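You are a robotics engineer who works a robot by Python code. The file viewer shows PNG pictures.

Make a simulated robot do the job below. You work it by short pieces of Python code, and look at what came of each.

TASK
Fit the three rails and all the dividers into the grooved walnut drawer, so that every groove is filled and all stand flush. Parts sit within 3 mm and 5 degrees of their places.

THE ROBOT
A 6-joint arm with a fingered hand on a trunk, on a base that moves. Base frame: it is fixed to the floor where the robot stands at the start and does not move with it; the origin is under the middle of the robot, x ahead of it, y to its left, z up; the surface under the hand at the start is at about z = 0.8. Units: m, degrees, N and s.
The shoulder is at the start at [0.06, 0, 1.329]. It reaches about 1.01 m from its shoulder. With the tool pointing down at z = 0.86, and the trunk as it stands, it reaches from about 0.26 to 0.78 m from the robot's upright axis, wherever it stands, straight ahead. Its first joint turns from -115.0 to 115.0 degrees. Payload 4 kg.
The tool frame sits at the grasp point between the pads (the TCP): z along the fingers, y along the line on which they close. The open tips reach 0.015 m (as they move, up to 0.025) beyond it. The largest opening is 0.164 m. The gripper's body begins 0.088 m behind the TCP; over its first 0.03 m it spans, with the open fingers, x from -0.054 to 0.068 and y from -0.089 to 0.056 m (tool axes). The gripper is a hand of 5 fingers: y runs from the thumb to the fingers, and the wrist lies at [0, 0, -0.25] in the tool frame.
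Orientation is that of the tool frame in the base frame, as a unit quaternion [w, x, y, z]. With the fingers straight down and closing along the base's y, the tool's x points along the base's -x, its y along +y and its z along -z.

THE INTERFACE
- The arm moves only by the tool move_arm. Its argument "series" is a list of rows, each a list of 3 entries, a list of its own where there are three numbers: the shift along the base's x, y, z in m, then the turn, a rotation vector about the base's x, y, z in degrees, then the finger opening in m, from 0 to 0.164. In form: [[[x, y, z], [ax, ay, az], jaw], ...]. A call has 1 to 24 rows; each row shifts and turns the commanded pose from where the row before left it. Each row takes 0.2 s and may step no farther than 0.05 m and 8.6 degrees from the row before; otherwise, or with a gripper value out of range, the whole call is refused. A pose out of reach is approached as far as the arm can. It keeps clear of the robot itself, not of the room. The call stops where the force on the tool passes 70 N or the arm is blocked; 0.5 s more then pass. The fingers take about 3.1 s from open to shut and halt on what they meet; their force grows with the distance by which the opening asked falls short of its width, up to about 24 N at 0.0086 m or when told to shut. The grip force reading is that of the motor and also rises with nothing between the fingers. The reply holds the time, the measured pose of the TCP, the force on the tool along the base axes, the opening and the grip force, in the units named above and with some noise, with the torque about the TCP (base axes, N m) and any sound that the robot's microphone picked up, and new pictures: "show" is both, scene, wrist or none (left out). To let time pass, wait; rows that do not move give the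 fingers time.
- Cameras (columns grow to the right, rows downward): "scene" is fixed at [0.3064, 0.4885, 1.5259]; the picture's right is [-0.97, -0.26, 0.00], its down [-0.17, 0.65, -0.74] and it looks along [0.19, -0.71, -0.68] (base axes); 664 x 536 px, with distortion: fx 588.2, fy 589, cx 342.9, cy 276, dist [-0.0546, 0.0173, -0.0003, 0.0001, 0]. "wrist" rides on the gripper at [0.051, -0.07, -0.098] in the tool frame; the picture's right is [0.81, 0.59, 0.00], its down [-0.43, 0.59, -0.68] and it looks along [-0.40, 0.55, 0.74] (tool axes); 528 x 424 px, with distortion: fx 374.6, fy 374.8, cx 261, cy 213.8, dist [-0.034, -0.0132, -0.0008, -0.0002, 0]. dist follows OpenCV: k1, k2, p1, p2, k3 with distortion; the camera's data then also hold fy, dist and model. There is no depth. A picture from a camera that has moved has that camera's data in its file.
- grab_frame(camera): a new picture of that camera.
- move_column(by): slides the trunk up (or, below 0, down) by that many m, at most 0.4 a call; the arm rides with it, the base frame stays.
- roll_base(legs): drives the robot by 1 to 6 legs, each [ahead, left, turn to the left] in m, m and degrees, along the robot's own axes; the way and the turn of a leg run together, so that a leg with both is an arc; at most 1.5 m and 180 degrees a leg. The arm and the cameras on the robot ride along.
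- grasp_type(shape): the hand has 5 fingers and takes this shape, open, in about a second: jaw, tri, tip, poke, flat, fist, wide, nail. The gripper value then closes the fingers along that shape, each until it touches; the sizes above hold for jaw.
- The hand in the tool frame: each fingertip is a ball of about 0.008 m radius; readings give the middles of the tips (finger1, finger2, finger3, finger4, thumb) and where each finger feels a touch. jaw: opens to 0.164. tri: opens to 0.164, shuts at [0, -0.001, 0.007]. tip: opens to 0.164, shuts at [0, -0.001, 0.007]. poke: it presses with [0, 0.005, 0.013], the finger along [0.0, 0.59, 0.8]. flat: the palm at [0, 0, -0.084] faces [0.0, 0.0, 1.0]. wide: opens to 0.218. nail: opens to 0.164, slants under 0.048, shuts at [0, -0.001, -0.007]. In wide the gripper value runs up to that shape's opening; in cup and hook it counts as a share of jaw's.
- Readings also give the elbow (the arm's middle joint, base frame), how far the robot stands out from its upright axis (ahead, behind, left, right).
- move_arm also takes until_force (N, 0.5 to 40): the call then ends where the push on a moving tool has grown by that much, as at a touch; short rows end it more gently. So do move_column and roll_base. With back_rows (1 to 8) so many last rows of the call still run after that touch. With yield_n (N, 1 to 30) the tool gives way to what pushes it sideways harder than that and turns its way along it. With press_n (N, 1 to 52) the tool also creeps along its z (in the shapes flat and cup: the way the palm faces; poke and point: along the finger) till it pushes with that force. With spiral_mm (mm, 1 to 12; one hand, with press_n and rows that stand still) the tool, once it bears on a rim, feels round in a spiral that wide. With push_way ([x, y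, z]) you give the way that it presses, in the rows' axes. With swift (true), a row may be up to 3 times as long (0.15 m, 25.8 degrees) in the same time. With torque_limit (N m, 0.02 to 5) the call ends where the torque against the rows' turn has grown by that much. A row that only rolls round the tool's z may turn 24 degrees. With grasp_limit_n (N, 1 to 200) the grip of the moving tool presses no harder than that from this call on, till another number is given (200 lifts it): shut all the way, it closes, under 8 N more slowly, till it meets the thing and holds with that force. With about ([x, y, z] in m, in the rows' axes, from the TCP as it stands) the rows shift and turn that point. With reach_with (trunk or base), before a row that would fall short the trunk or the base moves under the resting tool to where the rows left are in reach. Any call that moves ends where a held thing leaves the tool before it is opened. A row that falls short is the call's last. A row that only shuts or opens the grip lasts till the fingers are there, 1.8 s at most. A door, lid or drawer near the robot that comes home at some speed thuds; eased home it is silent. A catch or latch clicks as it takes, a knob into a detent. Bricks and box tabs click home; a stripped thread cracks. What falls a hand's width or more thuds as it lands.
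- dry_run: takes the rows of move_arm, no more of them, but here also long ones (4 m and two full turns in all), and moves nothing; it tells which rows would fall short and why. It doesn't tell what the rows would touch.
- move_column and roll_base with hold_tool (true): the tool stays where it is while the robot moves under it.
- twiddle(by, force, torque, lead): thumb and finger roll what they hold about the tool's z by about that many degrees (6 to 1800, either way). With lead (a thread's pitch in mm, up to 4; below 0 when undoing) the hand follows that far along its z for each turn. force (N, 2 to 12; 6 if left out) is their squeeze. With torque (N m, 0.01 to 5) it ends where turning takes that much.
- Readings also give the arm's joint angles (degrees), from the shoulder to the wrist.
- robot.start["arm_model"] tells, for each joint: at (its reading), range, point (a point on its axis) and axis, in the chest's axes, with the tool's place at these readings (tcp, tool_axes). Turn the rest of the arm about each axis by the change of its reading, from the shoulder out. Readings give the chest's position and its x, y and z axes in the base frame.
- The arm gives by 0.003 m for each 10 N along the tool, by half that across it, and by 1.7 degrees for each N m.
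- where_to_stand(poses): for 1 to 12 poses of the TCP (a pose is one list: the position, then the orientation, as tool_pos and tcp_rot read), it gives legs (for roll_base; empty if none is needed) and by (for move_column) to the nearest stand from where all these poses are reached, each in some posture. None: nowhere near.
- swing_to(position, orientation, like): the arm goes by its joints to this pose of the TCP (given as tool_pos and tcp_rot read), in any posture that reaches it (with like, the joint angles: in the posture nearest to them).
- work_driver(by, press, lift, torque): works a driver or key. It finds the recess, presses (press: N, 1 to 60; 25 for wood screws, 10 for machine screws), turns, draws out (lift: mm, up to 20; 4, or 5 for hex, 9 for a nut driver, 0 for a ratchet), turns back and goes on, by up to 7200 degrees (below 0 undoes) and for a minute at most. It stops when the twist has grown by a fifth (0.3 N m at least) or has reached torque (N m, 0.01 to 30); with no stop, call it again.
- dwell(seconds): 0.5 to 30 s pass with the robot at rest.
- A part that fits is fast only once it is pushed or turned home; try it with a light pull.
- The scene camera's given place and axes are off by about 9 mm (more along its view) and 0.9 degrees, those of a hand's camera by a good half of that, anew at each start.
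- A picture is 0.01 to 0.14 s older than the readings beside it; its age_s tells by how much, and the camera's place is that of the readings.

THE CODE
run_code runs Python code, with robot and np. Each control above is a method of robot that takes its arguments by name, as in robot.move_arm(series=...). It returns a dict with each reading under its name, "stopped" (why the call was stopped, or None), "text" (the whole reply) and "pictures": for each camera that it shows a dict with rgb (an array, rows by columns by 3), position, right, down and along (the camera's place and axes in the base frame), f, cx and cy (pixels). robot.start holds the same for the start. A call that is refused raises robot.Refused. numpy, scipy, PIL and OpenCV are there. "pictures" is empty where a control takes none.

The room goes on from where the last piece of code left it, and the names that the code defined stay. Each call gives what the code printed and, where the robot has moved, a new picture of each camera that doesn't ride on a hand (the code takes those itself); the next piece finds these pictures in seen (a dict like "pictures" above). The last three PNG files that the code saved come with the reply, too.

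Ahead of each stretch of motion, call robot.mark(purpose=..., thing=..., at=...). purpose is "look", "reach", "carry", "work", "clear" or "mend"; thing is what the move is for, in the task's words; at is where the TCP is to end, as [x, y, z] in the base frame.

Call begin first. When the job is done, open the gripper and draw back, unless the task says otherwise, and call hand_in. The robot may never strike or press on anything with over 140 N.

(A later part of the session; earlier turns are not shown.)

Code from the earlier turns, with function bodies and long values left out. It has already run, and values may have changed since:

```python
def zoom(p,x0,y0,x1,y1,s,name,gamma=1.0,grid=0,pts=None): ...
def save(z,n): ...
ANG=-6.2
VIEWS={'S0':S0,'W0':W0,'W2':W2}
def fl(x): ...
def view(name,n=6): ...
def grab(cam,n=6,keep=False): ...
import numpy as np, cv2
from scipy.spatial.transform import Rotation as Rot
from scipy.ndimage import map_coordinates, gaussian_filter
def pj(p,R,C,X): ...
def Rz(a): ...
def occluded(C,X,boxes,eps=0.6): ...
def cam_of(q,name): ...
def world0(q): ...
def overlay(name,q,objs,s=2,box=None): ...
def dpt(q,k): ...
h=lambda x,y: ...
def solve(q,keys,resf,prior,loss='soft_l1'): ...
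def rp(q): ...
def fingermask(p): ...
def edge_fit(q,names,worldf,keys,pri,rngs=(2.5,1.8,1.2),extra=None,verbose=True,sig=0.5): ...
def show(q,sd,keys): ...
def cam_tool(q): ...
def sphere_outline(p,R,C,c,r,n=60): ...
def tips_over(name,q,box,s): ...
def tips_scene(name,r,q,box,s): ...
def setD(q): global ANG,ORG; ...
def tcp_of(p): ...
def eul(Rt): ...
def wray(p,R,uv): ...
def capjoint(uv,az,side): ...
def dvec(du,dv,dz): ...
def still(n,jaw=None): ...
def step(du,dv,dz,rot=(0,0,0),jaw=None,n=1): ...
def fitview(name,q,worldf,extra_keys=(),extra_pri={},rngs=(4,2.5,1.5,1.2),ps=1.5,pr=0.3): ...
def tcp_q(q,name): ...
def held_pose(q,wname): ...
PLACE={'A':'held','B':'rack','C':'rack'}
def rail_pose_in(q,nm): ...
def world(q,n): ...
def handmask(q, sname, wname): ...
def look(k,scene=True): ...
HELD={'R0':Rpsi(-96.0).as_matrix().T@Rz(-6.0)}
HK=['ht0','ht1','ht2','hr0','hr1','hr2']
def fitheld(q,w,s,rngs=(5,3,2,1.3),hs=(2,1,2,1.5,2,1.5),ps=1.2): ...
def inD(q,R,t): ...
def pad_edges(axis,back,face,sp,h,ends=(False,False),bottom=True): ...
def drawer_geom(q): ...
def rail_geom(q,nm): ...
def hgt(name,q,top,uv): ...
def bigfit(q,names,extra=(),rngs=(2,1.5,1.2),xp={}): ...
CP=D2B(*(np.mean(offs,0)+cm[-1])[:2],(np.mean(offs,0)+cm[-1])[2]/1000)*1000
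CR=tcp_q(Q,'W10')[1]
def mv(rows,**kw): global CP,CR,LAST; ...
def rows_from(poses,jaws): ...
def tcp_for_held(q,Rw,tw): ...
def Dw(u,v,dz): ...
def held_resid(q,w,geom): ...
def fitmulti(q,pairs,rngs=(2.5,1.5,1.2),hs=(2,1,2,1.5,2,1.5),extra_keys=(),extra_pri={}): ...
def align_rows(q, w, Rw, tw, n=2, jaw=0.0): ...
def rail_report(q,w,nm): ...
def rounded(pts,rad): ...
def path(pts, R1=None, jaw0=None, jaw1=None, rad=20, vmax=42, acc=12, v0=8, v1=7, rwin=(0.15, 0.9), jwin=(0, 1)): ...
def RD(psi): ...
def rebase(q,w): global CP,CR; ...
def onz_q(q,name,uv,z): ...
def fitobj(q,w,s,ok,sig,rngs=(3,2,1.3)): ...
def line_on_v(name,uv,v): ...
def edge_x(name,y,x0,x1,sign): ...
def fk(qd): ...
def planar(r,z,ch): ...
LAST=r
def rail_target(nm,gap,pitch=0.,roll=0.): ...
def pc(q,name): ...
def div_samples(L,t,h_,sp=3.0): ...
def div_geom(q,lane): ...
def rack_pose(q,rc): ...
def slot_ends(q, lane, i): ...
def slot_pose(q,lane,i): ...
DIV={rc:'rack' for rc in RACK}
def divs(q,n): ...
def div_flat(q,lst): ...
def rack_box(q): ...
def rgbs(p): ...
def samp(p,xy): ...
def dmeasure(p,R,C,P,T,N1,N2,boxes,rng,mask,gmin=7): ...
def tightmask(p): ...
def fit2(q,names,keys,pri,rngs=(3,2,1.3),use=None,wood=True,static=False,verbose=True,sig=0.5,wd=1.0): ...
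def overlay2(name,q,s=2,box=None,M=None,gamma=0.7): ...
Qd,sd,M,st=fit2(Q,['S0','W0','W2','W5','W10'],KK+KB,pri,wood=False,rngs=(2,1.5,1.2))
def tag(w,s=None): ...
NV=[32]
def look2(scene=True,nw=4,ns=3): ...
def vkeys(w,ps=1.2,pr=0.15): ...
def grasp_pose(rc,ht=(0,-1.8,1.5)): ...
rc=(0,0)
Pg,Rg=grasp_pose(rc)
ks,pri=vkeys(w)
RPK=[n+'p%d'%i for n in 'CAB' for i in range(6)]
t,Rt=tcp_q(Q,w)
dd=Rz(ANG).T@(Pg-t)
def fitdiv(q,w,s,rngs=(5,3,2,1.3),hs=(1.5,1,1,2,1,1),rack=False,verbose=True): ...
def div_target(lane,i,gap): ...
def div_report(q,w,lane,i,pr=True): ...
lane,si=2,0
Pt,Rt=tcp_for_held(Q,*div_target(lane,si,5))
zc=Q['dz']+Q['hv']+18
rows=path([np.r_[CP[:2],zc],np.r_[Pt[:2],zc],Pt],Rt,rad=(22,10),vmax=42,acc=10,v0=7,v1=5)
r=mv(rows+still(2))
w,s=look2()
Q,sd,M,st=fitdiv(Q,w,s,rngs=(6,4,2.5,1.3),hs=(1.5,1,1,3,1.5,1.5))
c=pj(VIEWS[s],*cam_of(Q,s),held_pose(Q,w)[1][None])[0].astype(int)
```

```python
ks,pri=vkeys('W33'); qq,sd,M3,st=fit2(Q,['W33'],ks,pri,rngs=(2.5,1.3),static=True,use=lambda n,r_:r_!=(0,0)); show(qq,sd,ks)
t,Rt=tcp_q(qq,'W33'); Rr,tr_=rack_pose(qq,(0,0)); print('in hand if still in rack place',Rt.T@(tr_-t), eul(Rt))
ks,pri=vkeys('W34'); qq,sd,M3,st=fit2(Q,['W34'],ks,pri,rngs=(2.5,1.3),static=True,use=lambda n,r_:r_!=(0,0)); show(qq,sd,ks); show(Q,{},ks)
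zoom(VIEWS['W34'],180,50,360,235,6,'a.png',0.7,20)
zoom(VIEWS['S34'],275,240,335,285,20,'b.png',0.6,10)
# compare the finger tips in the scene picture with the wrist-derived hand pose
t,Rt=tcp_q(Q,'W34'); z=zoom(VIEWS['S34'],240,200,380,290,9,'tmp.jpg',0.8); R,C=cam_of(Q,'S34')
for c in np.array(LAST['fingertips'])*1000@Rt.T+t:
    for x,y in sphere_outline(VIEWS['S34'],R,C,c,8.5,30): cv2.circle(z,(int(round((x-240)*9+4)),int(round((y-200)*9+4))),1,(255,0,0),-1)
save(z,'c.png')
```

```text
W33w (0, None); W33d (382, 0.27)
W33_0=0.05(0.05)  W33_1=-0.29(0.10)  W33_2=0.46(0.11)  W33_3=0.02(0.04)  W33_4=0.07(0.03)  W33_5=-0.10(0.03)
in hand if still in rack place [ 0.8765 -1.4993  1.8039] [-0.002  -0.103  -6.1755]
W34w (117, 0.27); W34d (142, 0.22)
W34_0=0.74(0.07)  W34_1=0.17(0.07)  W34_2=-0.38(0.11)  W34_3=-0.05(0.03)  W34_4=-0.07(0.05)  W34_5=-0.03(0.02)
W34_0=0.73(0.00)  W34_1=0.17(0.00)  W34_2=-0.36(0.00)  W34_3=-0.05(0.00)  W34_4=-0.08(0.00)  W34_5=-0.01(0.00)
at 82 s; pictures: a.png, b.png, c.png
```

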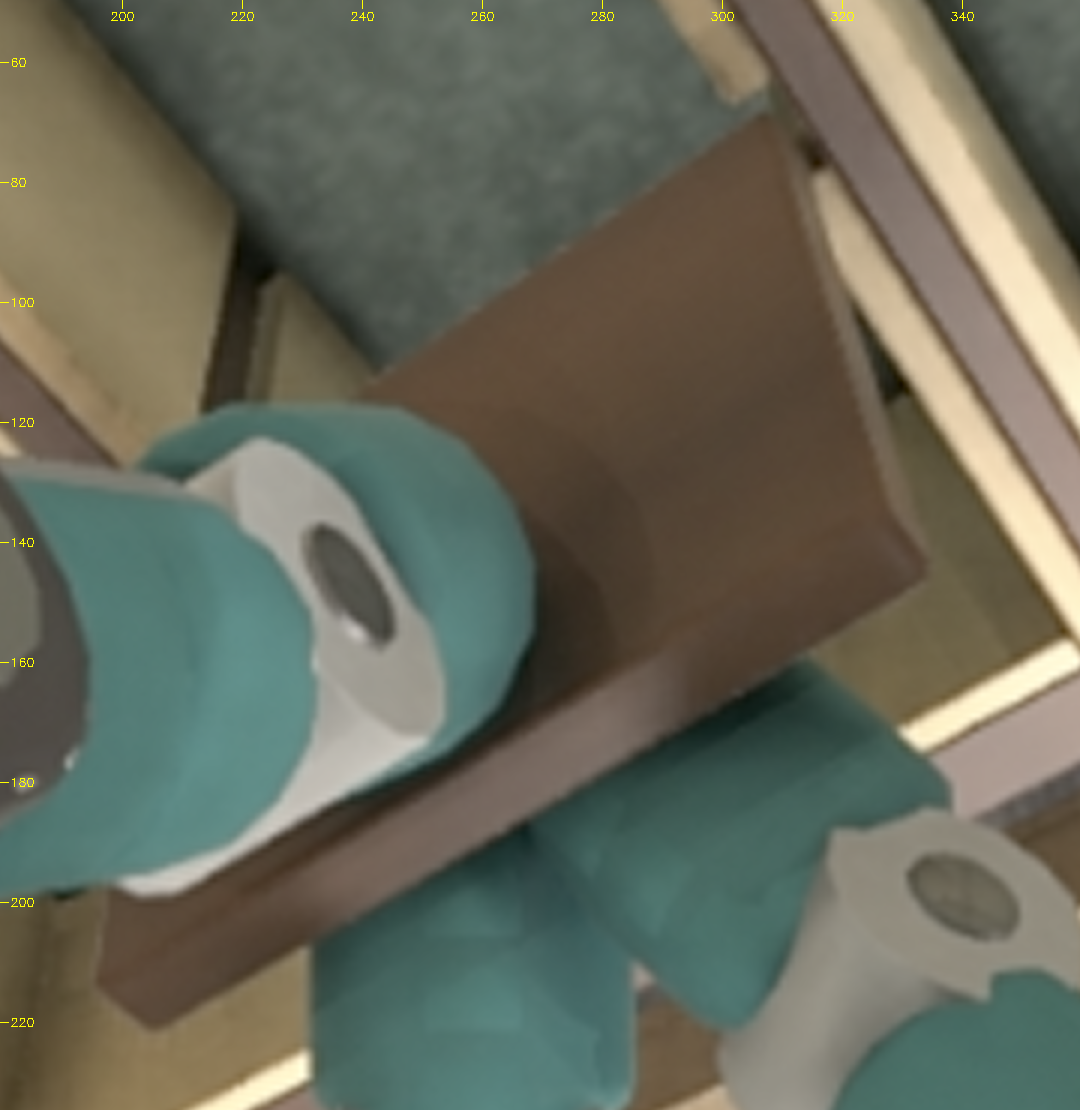

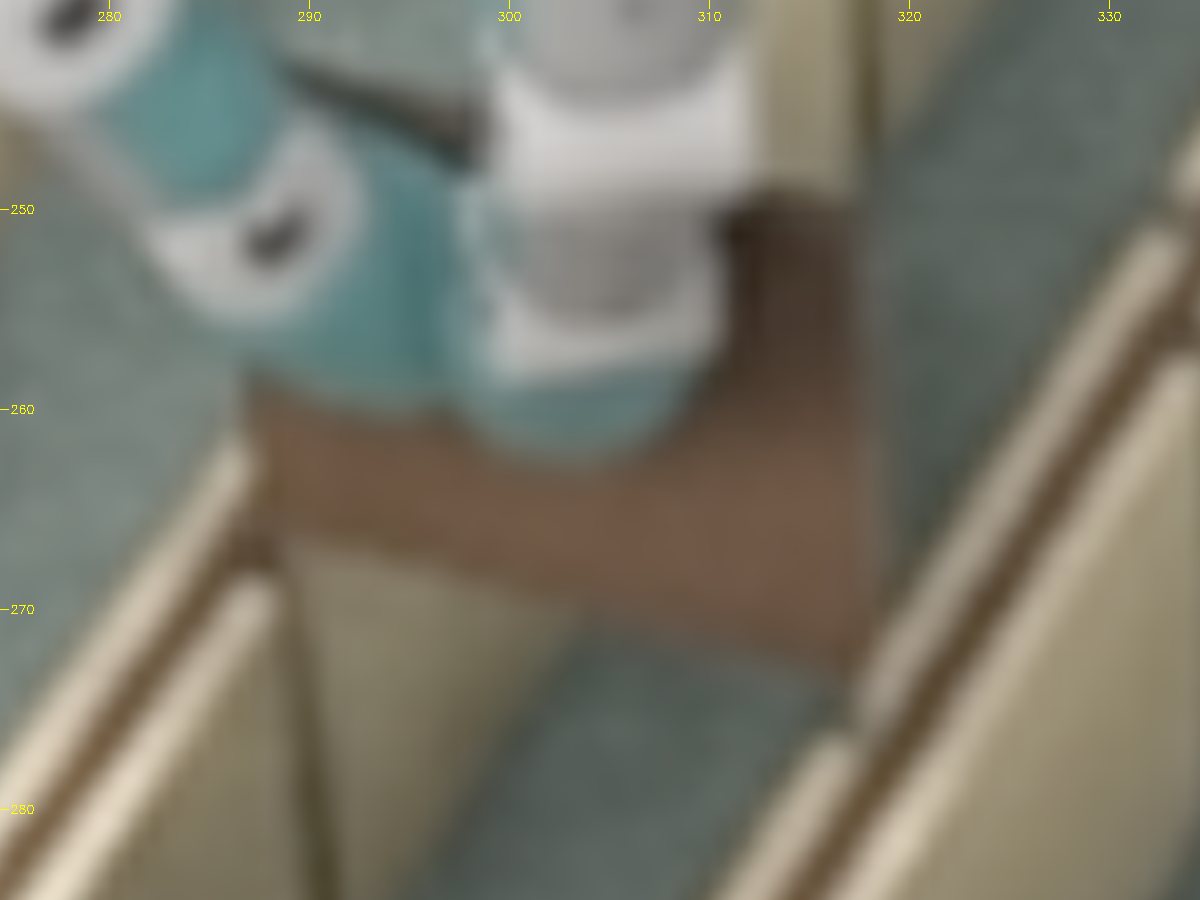

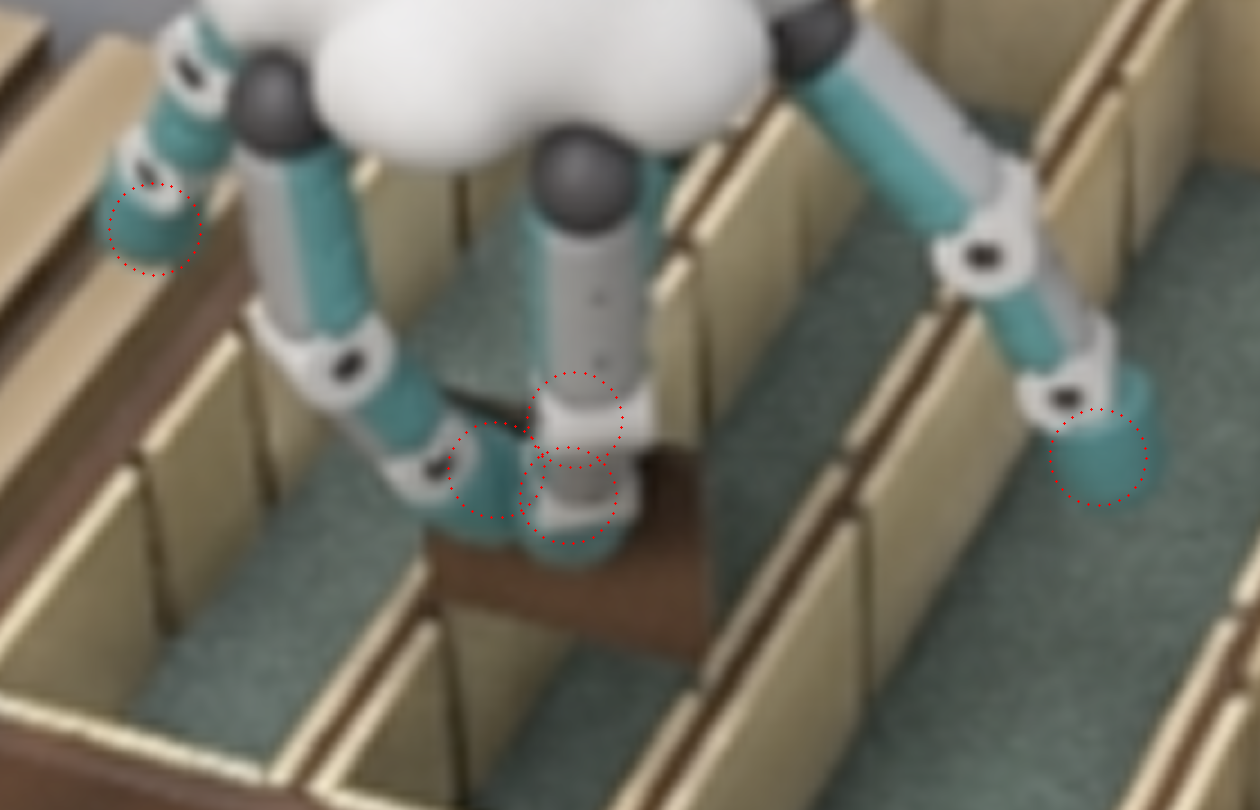

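```python
def lin(p):
    if 'Gl' not in p:
        from scipy.ndimage import spline_filter
        p['Gl']=[spline_filter(gaussian_filter(np.asarray(p['rgb'][...,k],np.float64),0.5),order=3,mode='nearest') for k in range(3)]
    return p['Gl']
def dmeasure(p,R,C,P,T,N1,N2,boxes,rng,mask,gmin=6):
    V=C-P; V/=np.linalg.norm(V,axis=1)[:,None]; c1=(V*N1).sum(1); c2=(V*N2).sum(1)
    sil=(c1>0)^(c2>0); cre=(c1>0.12)&(c2>0.12)&(N1[:,2]>0.7)
    S=np.where((c1>0)[:,None],-N2,-N1)
    uv=pj(p,R,C,P); t=pj(p,R,C,P+T*0.2)-uv; t/=np.linalg.norm(t,axis=1)[:,None]+1e-12
    n=np.c_[-t[:,1],t[:,0]]; s=pj(p,R,C,P-(N1+N2)*sil[:,None]+S*(~sil)[:,None])-uv; n*=np.sign((s*n).sum(1))[:,None]
    H,W=p['rgb'].shape[:2]; scale=p['f']/np.linalg.norm(C-P,axis=1); near=scale>2.0
    cre&=~near       # bevelled and shiny from close by
    ok=(sil|cre)&(uv[:,0]>4)&(uv[:,0]<W-5)&(uv[:,1]>4)&(uv[:,1]<H-5)&((P-C)@R[2]>20)
    ok&=~mask[np.clip(uv[:,1].round().astype(int),0,H-1),np.clip(uv[:,0].round().astype(int),0,W-1)]
    I=np.where(ok)[0]; ok[I]=~occluded(C,P[I]+(N1+N2)[I]*0.05,boxes); I=np.where(ok)[0]
    ds=np.arange(-rng-1.5,rng+1.51,0.25); pr=samp(p,uv[I][:,None,:]+ds[None,:,None]*n[I][:,None,:])
    dg=ds[4:-4]; d=(pr[:,4:]-pr[:,:-4])[:,2:-2]; d2=pr[:,8:]-pr[:,:-8]
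    gl=d.mean(2); gc=np.maximum((d2[...,0]-d2[...,1]),0)
    g=np.sqrt(gl**2+(0.9*gc)**2)
    g=np.where(cre[I][:,None],np.maximum(gl,0),g)
    ins=samp(p,uv[I][:,None,:]+(dg[None,:,None]+1.8)*n[I][:,None,:]); wal=(ins[...,0]>1.08*ins[...,1])&(ins[...,2]>0.5*ins[...,1])&((ins[...,1]<112)|((ins[...,2]>0.82*ins[...,1])&(ins[...,1]<185)))
    pk=np.zeros_like(g,bool); pk[:,1:-1]=(g[:,1:-1]>=g[:,:-2])&(g[:,1:-1]>g[:,2:])
    sc=np.minimum(g,25)*pk*wal*np.exp(-0.5*(dg/(rng*0.9))**2); i=np.clip(np.argmax(sc,1),1,g.shape[1]-2); ar=np.arange(len(I))
    a,b,c=g[ar,i-1],g[ar,i],g[ar,i+1]; off=dg[i]+0.25*np.clip(0.5*(a-c)/np.minimum(a-2*b+c,-1e-6),-1,1)
    good=(sc[ar,i]>0)&(b>gmin); lum_=gl[ar,i]
    I=I[good]; K=np.where(cre[I],7,np.where(lum_[good]<-12,6,8))
    return I,uv[I]+off[good][:,None]*n[I],n[I],b[good]*1.5,K,uv[I]
Q.update(bS8=0.,bW8=0.)
ks,pri=vkeys('W34'); pri.update({k:(Q[k],sg) for k,sg in zip(HK,(1,0.6,0.3,3,1,1.5))}); pri['ht2']=(1.8,0.25); pri['hr1']=(0.1,0.5); pri['hv']=(49.5,2)
qq,sd,M,st=fit2(Q,['W34','S34'],ks+HK+['hv'],pri,rngs=(3,2,1.5),static=True,use=lambda n,r_:r_==(0,0)); show(qq,sd,HK+['hv']); div_report(qq,'W34',2,0)
def divpics(q,w,s,M,name='a.png'):
    c=pj(VIEWS[s],*cam_of(q,s),held_pose(q,w)[1][None])[0].astype(int)
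    save(np.hstack([overlay2(w,q,3.5,(160,35,380,245),M),overlay2(s,q,10.5,(c[0]-33,c[1]-25,c[0]+33,c[1]+45),M)]),name)
divpics(qq,'W34','S34',M)
for n in ('W34','S34'):
    I,m,nn,w_,K=M[n][0]['d']; Rh,th=held_pose(qq,'W34'); P=div_geom(qq,2)[0][0]; r_=((pj(VIEWS[n],*cam_of(qq,n),P[I]@Rh.T+th)-m)*nn).sum(1)
    for a,b,c in zip(P[I],r_,K): print(n,a.round(0),round(b,2),c,end=' | ')
    print()
```

```text
W34w (117, 0.24); W34d (59, 0.25); S34d (47, 0.22)
ht0=0.47(0.11)  ht1=-1.34(0.12)  ht2=1.69(0.17)  hr0=-2.76(0.21)  hr1=-0.06(0.20)  hr2=0.97(0.20)  hv=48.27(0.28)
W34 rot [-2.77 -0.14  0.95] bottom mid [ 0.02 -1.12  5.51] ends v -1.58 -0.66 top [-0.12  1.21 53.72] seen-cmd [ 0.27  0.85 -1.2 ] [-0.01 -0.08 -0.02]
W34 [-25.  -3. -48.] -0.01 8 | W34 [-23.  -3. -48.] -0.17 8 | W34 [-20.  -3. -48.] 0.02 8 | W34 [-18.  -3. -48.] -0.18 8 | W34 [-16.  -3. -48.] -0.26 8 | W34 [-13.  -3. -48.] 0.15 8 | W34 [-11.  -3. -48.] -0.22 8 | W34 [ -8.  -3. -48.] 0.35 8 | W34 [ -6.  -3. -48.] 0.22 8 | W34 [ -4.  -3. -48.] -0.18 8 | W34 [ -1.  -3. -48.] 0.18 8 | W34 [  1.  -3. -48.] 0.24 8 | W34 [  4.  -3. -48.] 0.28 8 | W34 [28. -3. -3.] -1.0 8 | W34 [28. -3. -5.] -0.71 8 | W34 [-25.   3.   0.] -0.46 6 | W34 [-23.   3.   0.] -0.54 8 | W34 [-20.   3.   0.] -0.4 6 | W34 [-18.   3.   0.] 0.5 8 | W34 [-16.   3.   0.] 0.44 8 | W34 [-13.   3.   0.] 0.11 8 | W34 [-11.   3.   0.] -0.32 8 | W34 [-8.  3.  0.] -0.11 8 | W34 [-6.  3.  0.] -0.21 8 | W34 [-4.  3.  0.] 0.09 8 | W34 [-1.  3.  0.] -0.08 8 | W34 [1. 3. 0.] -0.06 8 | W34 [4. 3. 0.] 0.03 8 | W34 [6. 3. 0.] -0.05 8 | W34 [8. 3. 0.] -0.05 8 | W34 [11.  3.  0.] 0.0 8 | W34 [13.  3.  0.] 0.03 8 | W34 [16.  3.  0.] -0.23 6 | W34 [18.  3.  0.] -0.24 6 | W34 [20.  3.  0.] -0.18 6 | W34 [23.  3.  0.] -0.26 6 | W34 [25.  3.  0.] -0.28 6 | W34 [-28.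   3.  -3.] -0.72 8 | W34 [-28.   3.  -5.] 0.29 8 | W34 [-28.   3.  -8.] 0.45 8 | W34 [-28.   3. -10.] 0.12 8 | W34 [-28.   3. -13.] -0.01 8 | W34 [-28.   3. -15.] 0.16 8 | W34 [-28.   3. -18.] 0.19 8 | W34 [-28.   3. -20.] 0.28 8 | W34 [-28.   3. -23.] 0.24 8 | W34 [-28.   3. -25.] 0.0 8 | W34 [-28.   3. -28.] -0.35 8 | W34 [-28.   3. -30.] 1.34 6 | W34 [-28.   3. -33.] 0.31 6 | W34 [-28.   3. -35.] -0.28 6 | W34 [-28.   3. -38.] -0.39 6 | W34 [-28.   3. -40.] -0.3 6 | W34 [-28.   3. -43.] -0.39 6 | W34 [-28.   3. -46.] -0.21 6 | W34 [-28.   1. -48.] 0.18 8 | W34 [28. -1.  0.] -0.07 6 | W34 [28.  0.  0.] 0.02 6 | W34 [28.  1.  0.] -0.11 6 | 
S34 [-28.  -3.  -3.] -0.13 8 | S34 [-28.  -3.  -5.] -0.64 8 | S34 [-28.  -3.  -8.] -0.75 8 | S34 [-28.  -3. -10.] -0.84 8 | S34 [-28.  -3. -13.] -0.88 8 | S34 [-28.  -3. -15.] -0.76 8 | S34 [-28.  -3. -18.] -0.49 8 | S34 [-28.  -3. -20.] -0.38 8 | S34 [-28.  -3. -23.] -0.15 8 | S34 [-28.  -3. -25.] -0.01 8 | S34 [-28.  -3. -28.] 0.03 8 | S34 [-28.  -3. -30.] -0.11 8 | S34 [-28.  -3. -33.] -0.16 8 | S34 [-28.  -3. -35.] -0.11 8 | S34 [-28.  -3. -38.] -0.28 8 | S34 [-28.  -3. -40.] -0.66 8 | S34 [-28.  -3. -43.] 1.33 6 | S34 [-28.  -3. -46.] 0.47 6 | S34 [-25.   3. -48.] -0.18 8 | S34 [-23.   3. -48.] -0.04 8 | S34 [-20.   3. -48.] -0.04 8 | S34 [-18.   3. -48.] -0.04 8 | S34 [-16.   3. -48.] -0.03 8 | S34 [-13.   3. -48.] 0.04 8 | S34 [-11.   3. -48.] 0.2 8 | S34 [ -8.   3. -48.] 0.12 8 | S34 [ -6.   3. -48.] 0.08 8 | S34 [ -4.   3. -48.] 0.02 8 | S34 [ -1.   3. -48.] -0.15 8 | S34 [  1.   3. -48.] -0.23 8 | S34 [  4.   3. -48.] -0.09 8 | S34 [  6.   3. -48.] -0.25 8 | S34 [  8.   3. -48.] -0.19 8 | S34 [ 11.   3. -48.] -0.17 6 | S34 [ 13.   3. -48.] -0.18 6 | S34 [ 16.   3. -48.] -0.17 6 | S34 [ 18.   3. -48.] -0.14 6 | S34 [ 20.   3.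 -48.] -0.05 6 | S34 [ 23.   3. -48.] -0.25 8 | S34 [ 28.   3. -35.] -0.26 6 | S34 [ 28.   3. -38.] -0.3 6 | S34 [ 28.   3. -40.] -0.3 6 | S34 [ 28.   3. -43.] -0.02 6 | S34 [ 28.   3. -46.] 0.8 6 | S34 [-28.  -1. -48.] -0.41 6 | S34 [-28.   0. -48.] -0.36 6 | S34 [-28.   1. -48.] -0.32 6 |
at 82 s; pictures: a.png
```

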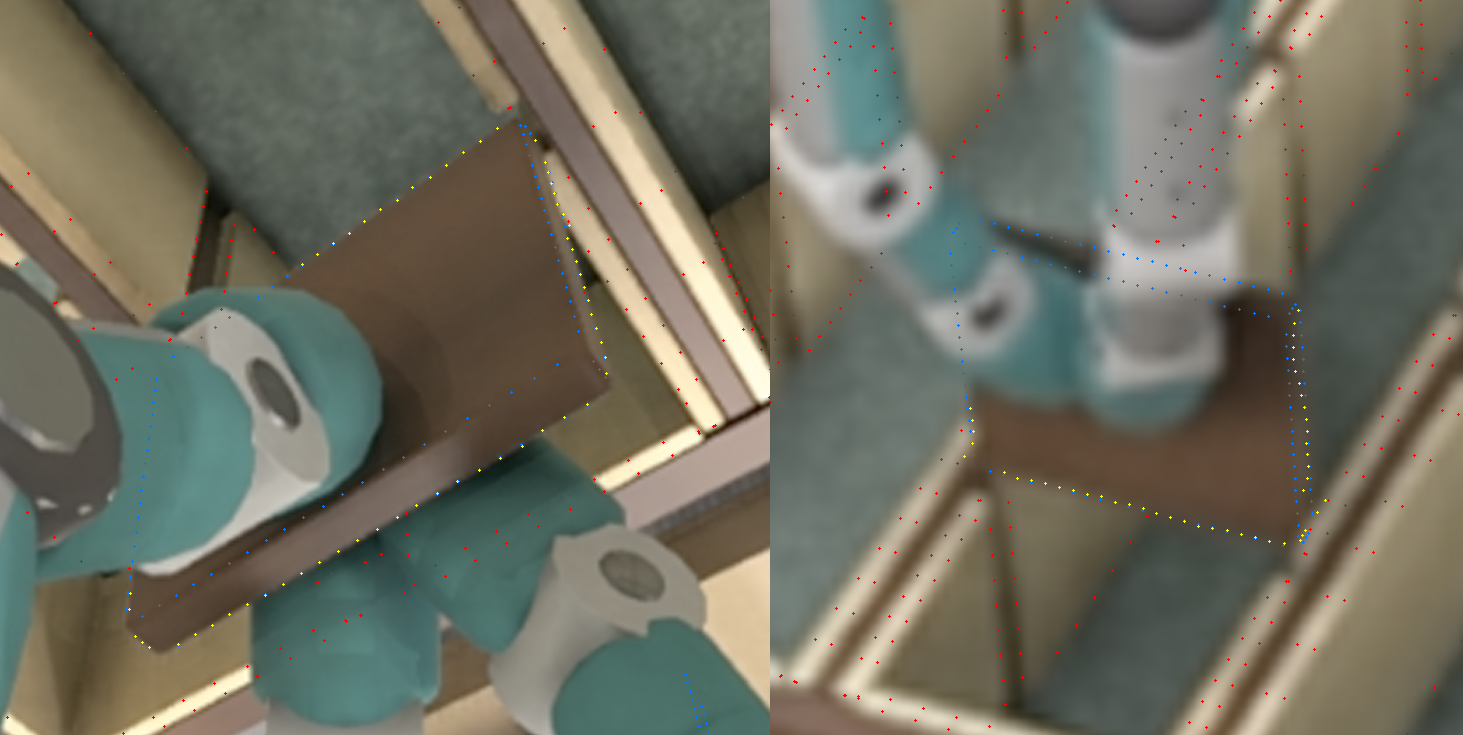

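```python
Q=qq; HV=49.8; Q['hv']=48.3
def div_target(lane,i,gap):
    R,t=slot_pose(Q,lane,i); return R,t+[0,0,gap+HV]
def div_report(q,w,lane,i,pr=True):
    Rs,ts=slot_pose(q,lane,i); R,t=held_pose(q,w); R=Rs.T@R; t=Rs.T@(t-ts); L=q['L%d'%lane]/2
    rr=Rot.from_matrix(R).as_rotvec(degrees=True); b=R@[0,0,-HV]+t
    if pr: print(w,'rot',rr.round(2),'bottom mid',b.round(2),'ends v',(R@[-L,0,-HV]+t)[1].round(2),(R@[L,0,-HV]+t)[1].round(2),'top',t.round(2),'seen-cmd',(Rz(ANG).T@(tcp_q(q,w)[0]-CP)).round(2),(eul(tcp_q(q,w)[1])-eul(CR)).round(2))
    return rr,b,t
r=mv(align_rows(Q,'W34',*div_target(2,0,1.8),n=1)+still(2,0.)); w,s=look2()
Q,sd,M,st=fitdiv(Q,w,s,rngs=(4,2.5,1.5),hs=(0.5,0.5,0.25,1.5,0.5,0.7)); div_report(Q,w,2,0); divpics(Q,w,s,M)
```

```text
shift [ 0.14 -1.3  -2.06] turn [ 2.77  0.14 -0.95]
t 82.5 stop None D [ 32.2 100.  916.2] rot [-7.22  2.53  0.07] F [-0.8, -0.1, -0.7] M [0.02, 0.0, 0.02] gap 0.0038 gf 5.0 q [13.6, 39.0, 0.0, 106.8, 4.4, 34.9, -100.0]
W35w (118, 0.24); W35d (60, 0.32); S35d (50, 0.36)
ht0=0.61(0.11)  ht1=-1.28(0.11)  ht2=1.56(0.15)  hr0=-2.29(0.13)  hr1=-1.17(0.22)  hr2=1.96(0.20)
W35 rot [ 0.26 -0.84  0.86] bottom mid [ 0.19 -0.56  1.65] ends v -0.98 -0.15 top [-0.54 -0.8  51.45] seen-cmd [-0.13  0.01 -1.49] [-0.21  0.21 -0.12]
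at 83 s; pictures: scene, a.png
```

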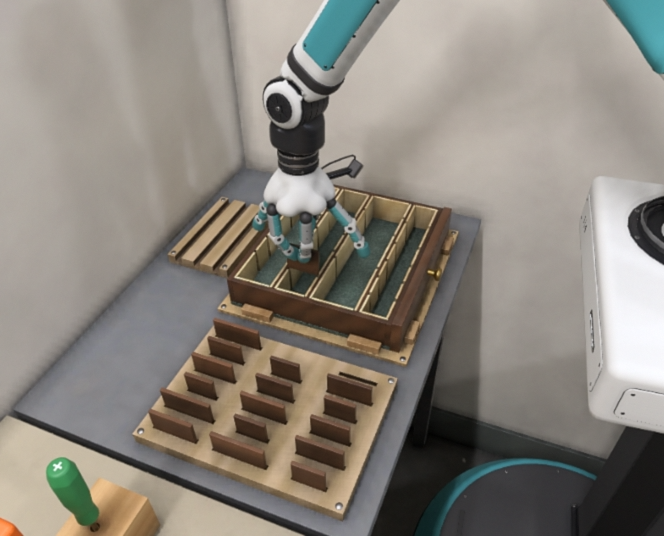

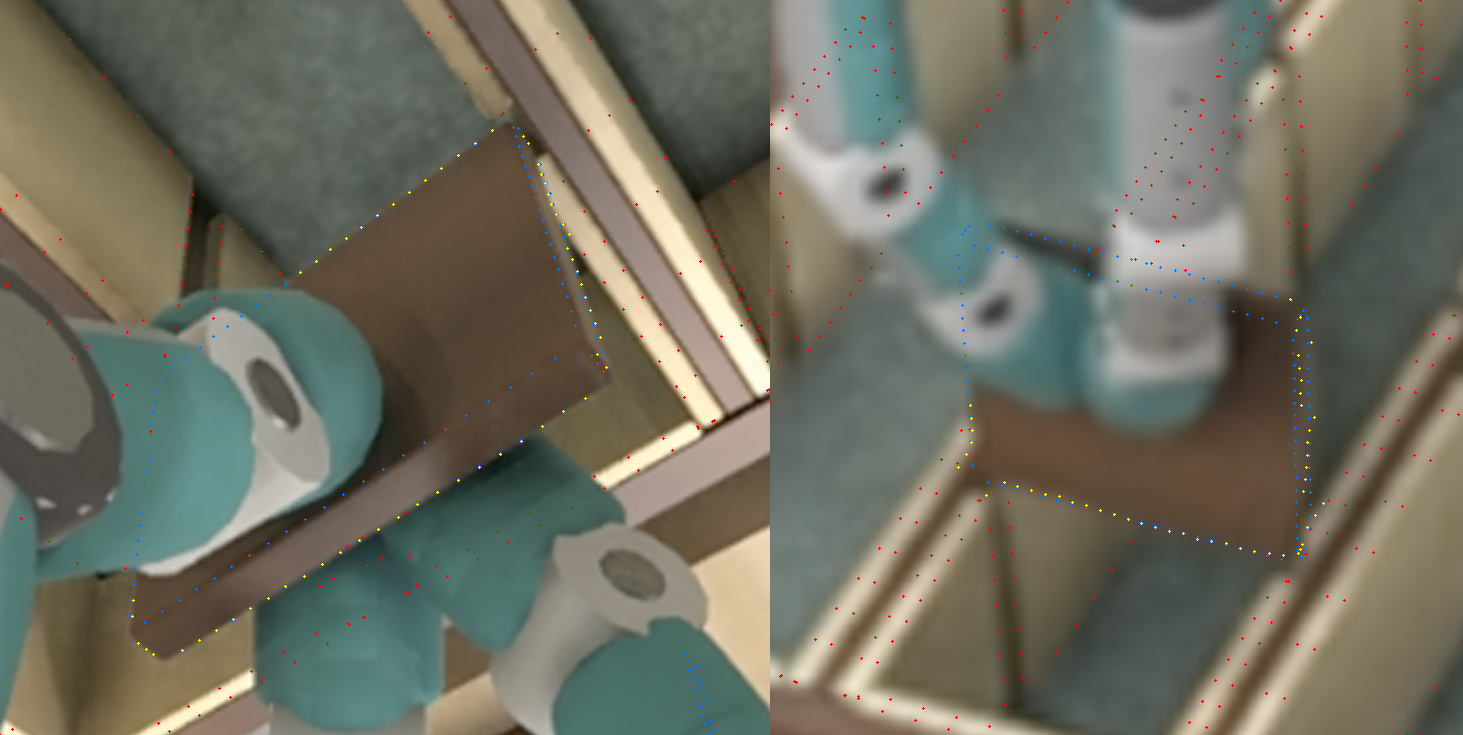

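```python
r=mv(align_rows(Q,'W35',*div_target(2,0,1.2),n=1)+step(0,0,-2)+step(0,0,-4)+still(1),until_force=2); print(r['fingertips']); w,s=look2()
Q,sd,M,st=fitdiv(Q,w,s,rngs=(4,2.5,1.5),hs=(0.5,0.5,0.25,1.5,0.7,0.7)); div_report(Q,w,2,0); divpics(Q,w,s,M)
```

```text
shift [ 0.58  0.8  -0.46] turn [-0.26  0.84 -0.86]
t 83.5 stop None D [ 33.42  99.03 911.1 ] rot [-8.13  2.34  0.64] F [0.0, -0.2, 0.1] M [0.03, 0.0, 0.0] gap 0.0038 gf 4.7 q [13.4, 40.1, 0.0, 105.9, 3.9, 35.1, -98.4]
[[0.0927, -0.03, 0.0029], [0.0068, 0.0077, 0.0085], [-0.007, 0.0079, 0.0066], [-0.0938, -0.0291, 0.0032], [0.0004, -0.0098, 0.0064]]
W36w (114, 0.29); W36d (58, 0.2); S36d (44, 0.3)
ht0=0.69(0.10)  ht1=-1.28(0.10)  ht2=1.53(0.14)  hr0=-2.40(0.13)  hr1=-0.35(0.20)  hr2=1.77(0.19)
W36 rot [-0.08  0.52 -0.31] bottom mid [ 0.27 -0.38 -4.41] ends v -0.23 -0.53 top [ 0.72 -0.31 45.39] seen-cmd [ 0.66 -0.3  -1.13] [-0.19 -0.09 -0.26]
at 84 s; pictures: scene, a.png
```

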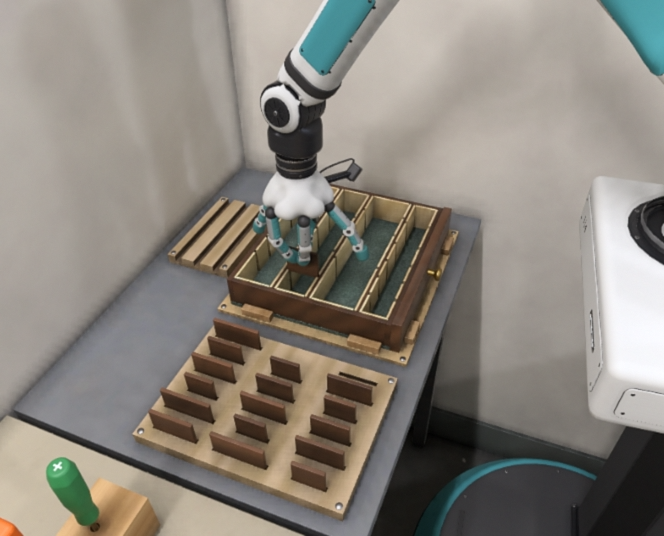

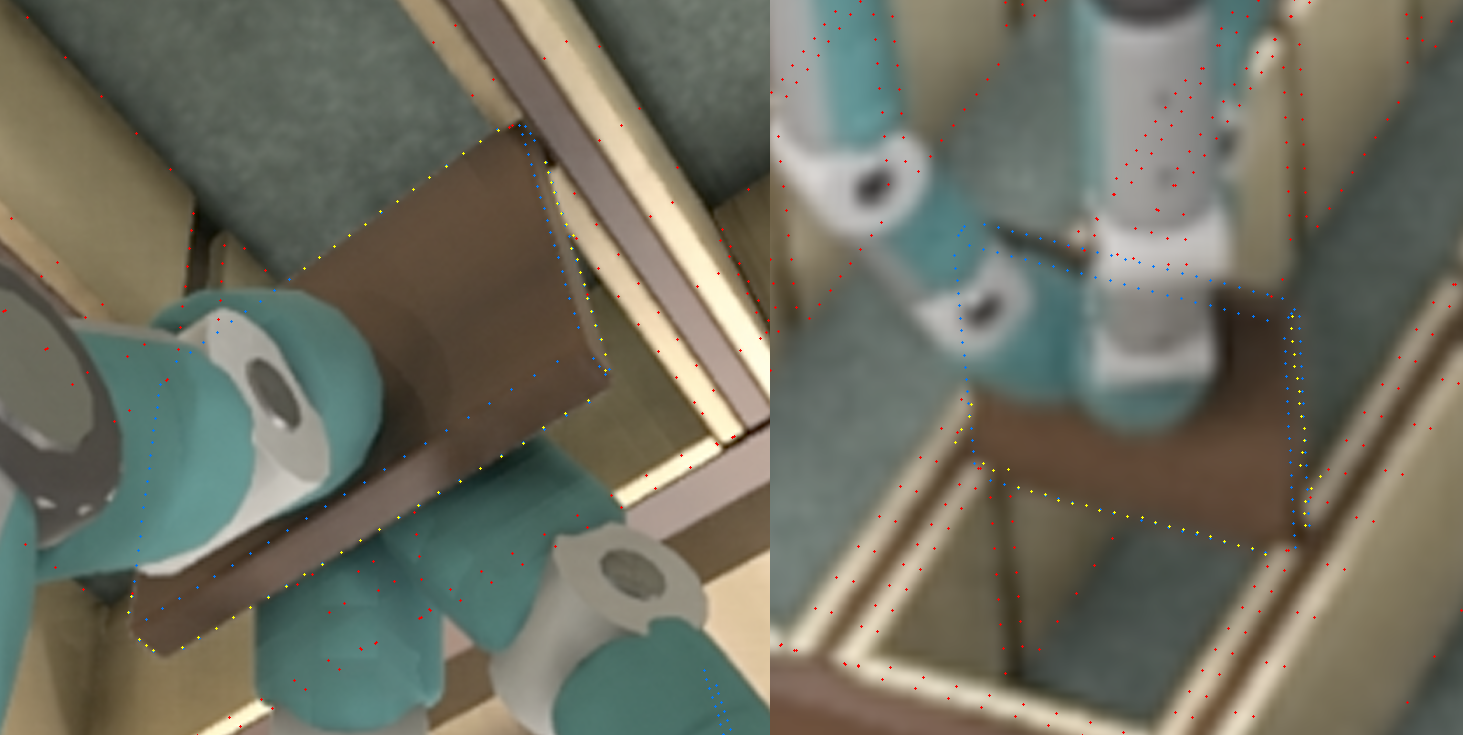

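```python
def tops():
    Hu,Hv,tp=Q['Hu'],Q['Hv'],Q['tp']; w_=8.5
    B=[(-Hu-w_,Hu+w_,Hv-tp,Hv+w_,0),(-Hu-w_,Hu+w_,-Hv-w_,-Hv+tp,0),(Hu-tp,Hu+w_,-Hv,Hv,0),(-Hu-w_,-Hu+tp,-Hv,Hv,0),(-Hu-w_-16,-Hu-w_,-Hv-w_-4,Hv+w_+4,4.5)]
    B+=[(Q['ur%d'%i]-6,Q['ur%d'%i]+6,-Hv,Hv,0) for i in range(3)]
    for rc_,wh in DIV.items():
        if isinstance(wh,tuple):
            a,b=slot_ends(Q,*wh); B.append((a[0],b[0],a[1]-3,a[1]+3,0))
    return B
def idle_room(t,Rt,tips,r=9.0):
    # how far the hand may still sink before a spare finger meets a top
    out=99.
    for tip in (tips[0],tips[3]):
        c=Rz(ANG).T@(t+Rt@(np.array(tip)*1000)-Dw(0,0,0))
        for u0,u1,v0,v1,z in tops():
            d=np.hypot(max(u0-c[0],0,c[0]-u1),max(v0-c[1],0,c[1]-v1))
            if d<r+1: out=min(out,c[2]-z-np.sqrt(max(r*r-max(d-1,0)**2,0)))
            elif d<r+7: out=min(out,c[2]-z+(d-r-1)*1.5)
    return out
rr,b,top=div_report(Q,w,2,0); room=idle_room(*tcp_q(Q,w),LAST['fingertips']); print(room,top)
dz=min(top[2]+0.3,room-0.8)
robot.mark(purpose='work',thing='divider, down its grooves',at=fl((CP-[0,0,dz])/1000))
r=mv(step(-0.5,0.3,-dz,n=7),until_force=4)
robot.mark(purpose='clear',thing='divider',at=fl((CP+[0,0,25])/1000))
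r=mv(still(1,0.015)); print(r['text']); DIV[(0,0)]=(2,0); w,s=look2()
save(overlay2(w,Q,2),'a.png'); save(overlay2(s,Q,7,(225,190,385,330)),'b.png')
```

```text
W36 rot [-0.08  0.52 -0.31] bottom mid [ 0.27 -0.38 -4.41] ends v -0.23 -0.53 top [ 0.72 -0.31 45.39] seen-cmd [ 0.66 -0.3  -1.13] [-0.19 -0.09 -0.26]
32.75548621235456 [ 0.7158 -0.3096 45.3863]
t 85.3 stop None D [ 34.13 100.81 878.4 ] rot [-8.13  2.34  0.64] F [0.5, 1.0, -1.0] M [0.0, 0.0, 0.02] gap 0.0038 gf 4.6 q [13.4, 44.1, 0.0, 105.0, 4.3, 32.0, -98.7]
t 86.8 stop None D [ 33.93 100.79 878.5 ] rot [-8.13  2.34  0.64] F [0.1, 0.0, -0.1] M [0.04, 0.03, 0.01] gap 0.0155 gf 0.1 q [13.4, 44.1, 0.0, 105.0, 4.3, 32.0, -98.7]
time: 86.8
tool_pos: [0.5612, -0.2061, 0.8785]
tcp_rot: [-0.007, 0.071, 0.997, 0.02]
force: [0.1, 0.0, -0.1]
mean force: [0.08, -0.03, -0.17]
moment: [0.04, 0.03, 0.01]
finger_gap: 0.0155
grip_force: 0.1
shape: tri
fingertips: [[0.1102, -0.0363, -0.0094], [0.0094, 0.0132, 0.0073], [-0.0097, 0.0121, 0.0071], [-0.108, -0.0349, -0.0065], [0.0, -0.0148, 0.0064]]
joint angles: [13.4, 44.1, 0.0, 105.0, 4.3, 32.0, -98.7]
elbow: [0.3269, -0.1599, 1.4586]
joints allow a turn about the tool's z of: [270.0, -70.0]
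trunk travel left (down, up): [-0.759, 0.231]
robot x, y, heading: [0.0008, -0.0972, -0.2]
stands out: [0.676, 0.353, 0.314, 0.314]
chest position: [0.0018, -0.0976, 1.2311]
chest axes: [[1.0, 0.0015, -0.0018], [-0.0015, 1.0, -0.0003], [0.0018, 0.0004, 1.0]]
at 87 s; pictures: scene, a.png, b.png
```

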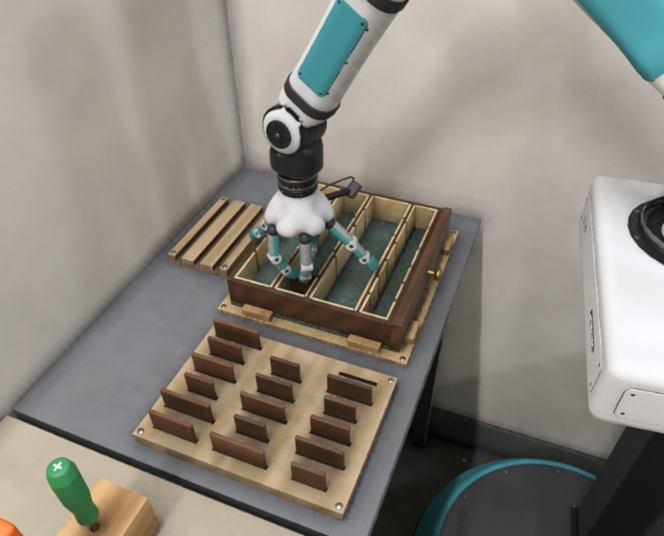

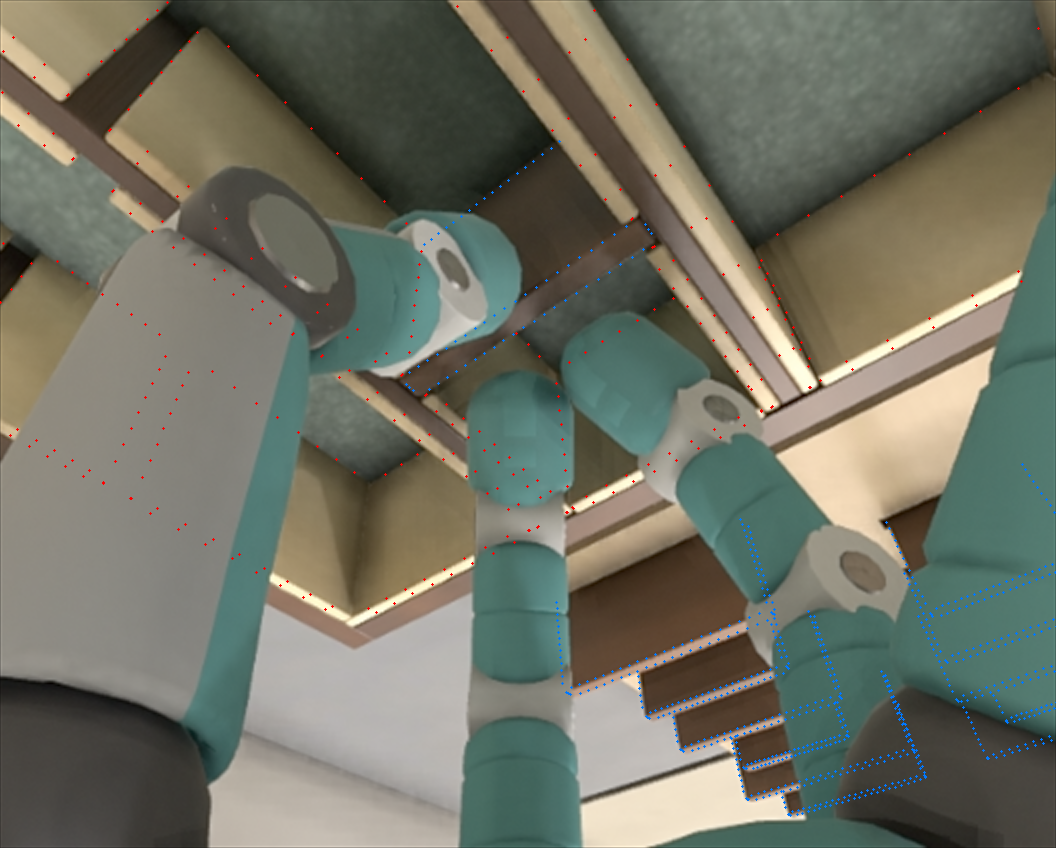

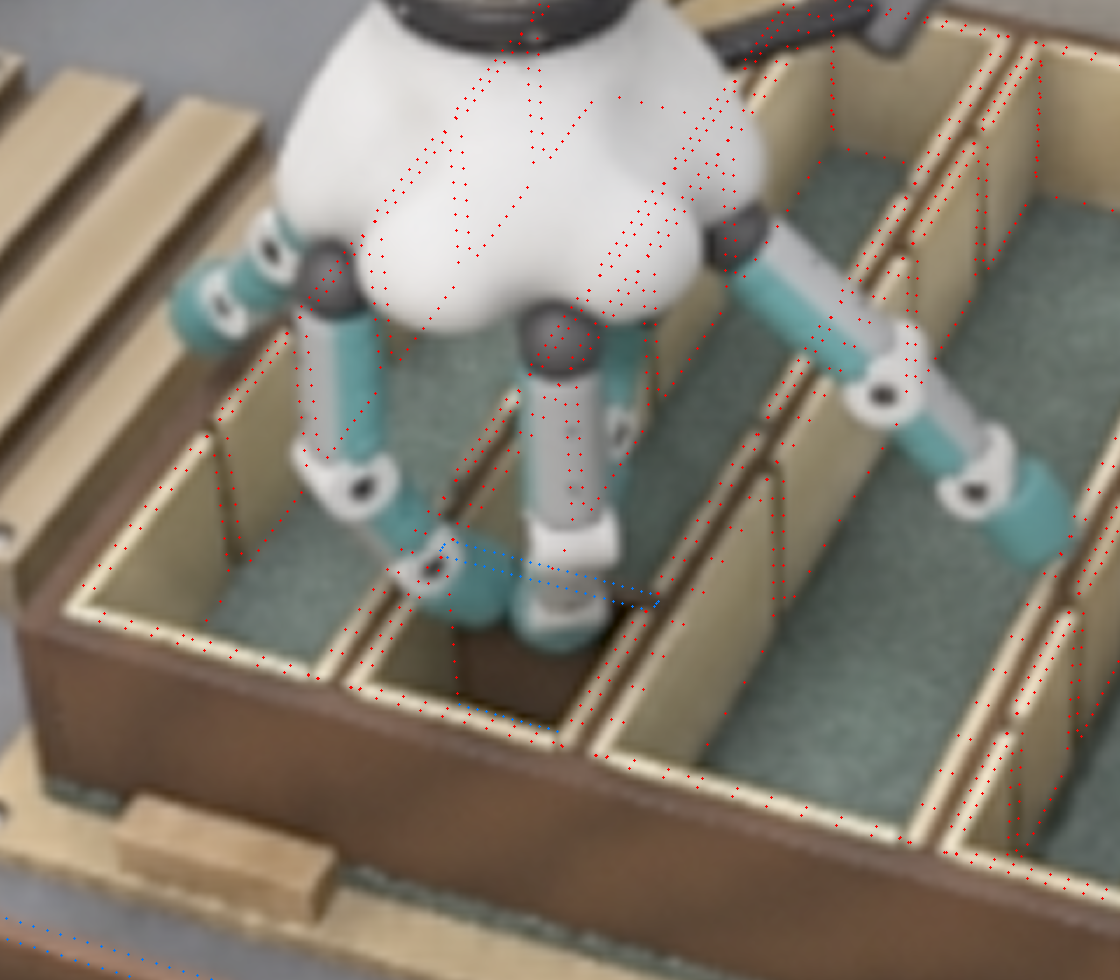

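```python
ks,pri=vkeys(w); Q,sd,M,st=fit2(Q,[w],ks,pri,rngs=(3,1.5),static=True,use=lambda n,r_:False)
print('seen-cmd',Rz(ANG).T@(tcp_q(Q,w)[0]-CP)); CP=CP+Rz(ANG)@[0.2,0.1,-1.0]
def fetch(rc,grip=0.003,lim=8,ht2=1.5):
    global Q
    Pg,Rg=grasp_pose(rc,(0,-1.5,ht2))
    robot.mark(purpose='reach',thing='divider',at=fl(Pg/1000))
    zc=Q['dz']+36
    rows=path([np.r_[CP[:2],max(zc,CP[2]+12)],np.r_[Pg[:2],zc],Pg],Rg,jaw1=0.015,rad=(16,20),vmax=44,acc=9,v0=9,v1=5,rwin=(0.15,0.7))
    r=mv(rows); assert r['stopped'] is None and 'out of reach' not in r['text']
    r=mv(still(1,grip),grasp_limit_n=lim); print(r['fingertips'],r.get('touch'))
    DIV[rc]='held'; w,s=look2(scene=False)
    ks,pri=vkeys(w); others=any(v=='rack' for v in DIV.values())
    Q.update(ht0=0,ht1=-1.4,ht2=ht2,hr0=0,hr1=0,hr2=1)
    Q,sd,M,st=fit2(Q,[w],ks,pri,rngs=(5,3,1.5),static=True,use=lambda n,r_:r_!=rc)
    t,Rt=tcp_q(Q,w); Rr,tr_=rack_pose(Q,rc); ht=Rt.T@(tr_-t); print('rack place in hand',ht.round(2),'sd z',round(sd[w+'_2'],2),'seen-cmd',(Rz(ANG).T@(t-CP)).round(2))
    Q.update(ht0=ht[0],ht2=ht[2]); 
    pri={k:(Q[k],sg) for k,sg in zip(HK,(1,1,0.25,2,0.6,1.5))}
    Q,sd,M,st=fit2(Q,[w],HK,pri,rngs=(5,3,1.5),static=True,wood=False,use=lambda n,r_:r_==rc); show(Q,sd,HK)
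    return w,M
w,M=fetch((0,2)); save(overlay2(w,Q,2,None,M),'a.png')
```

```text
W37w (126, 0.29)
seen-cmd [ 0.7146 -0.1008 -0.7737]
t 89.0 stop None D [ 81.9  244.75 853.8 ] rot [-6.19 -0.1   0.23] F [-0.2, 0.7, -0.2] M [0.02, -0.02, -0.02] gap 0.0155 gf 0.0 q [-2.9, 51.9, 0.0, 93.4, 0.0, 34.8, -80.9]
t 90.5 stop None D [ 82.02 244.56 854.2 ] rot [-6.19 -0.11  0.12] F [0.7, 0.3, -1.1] M [-0.02, 0.0, 0.03] gap 0.0032 gf 8.2 q [-2.9, 51.8, 0.0, 93.5, 0.0, 34.8, -80.9]
[[0.1025, -0.034, -0.0018], [0.0061, 0.0083, 0.0065], [-0.0065, 0.0074, 0.0065], [-0.1016, -0.0328, -0.0009], [-0.0001, -0.0085, 0.0066]] [None, [0.0039, 0.0043, 0.0073], [-0.0041, 0.0041, 0.0071], None, [0.0, -0.0031, 0.0069]]
W38w (0, None); W38d (106, 0.23)
rack place in hand [-0.63 -2.48  0.19] sd z 0.22 seen-cmd [-0.63  0.98 -1.31]
W38d (45, 0.13)
ht0=-0.98(0.10)  ht1=-0.75(0.11)  ht2=-0.10(0.15)  hr0=0.04(0.93)  hr1=-0.36(0.29)  hr2=-0.63(0.22)
at 91 s; pictures: scene, a.png
```

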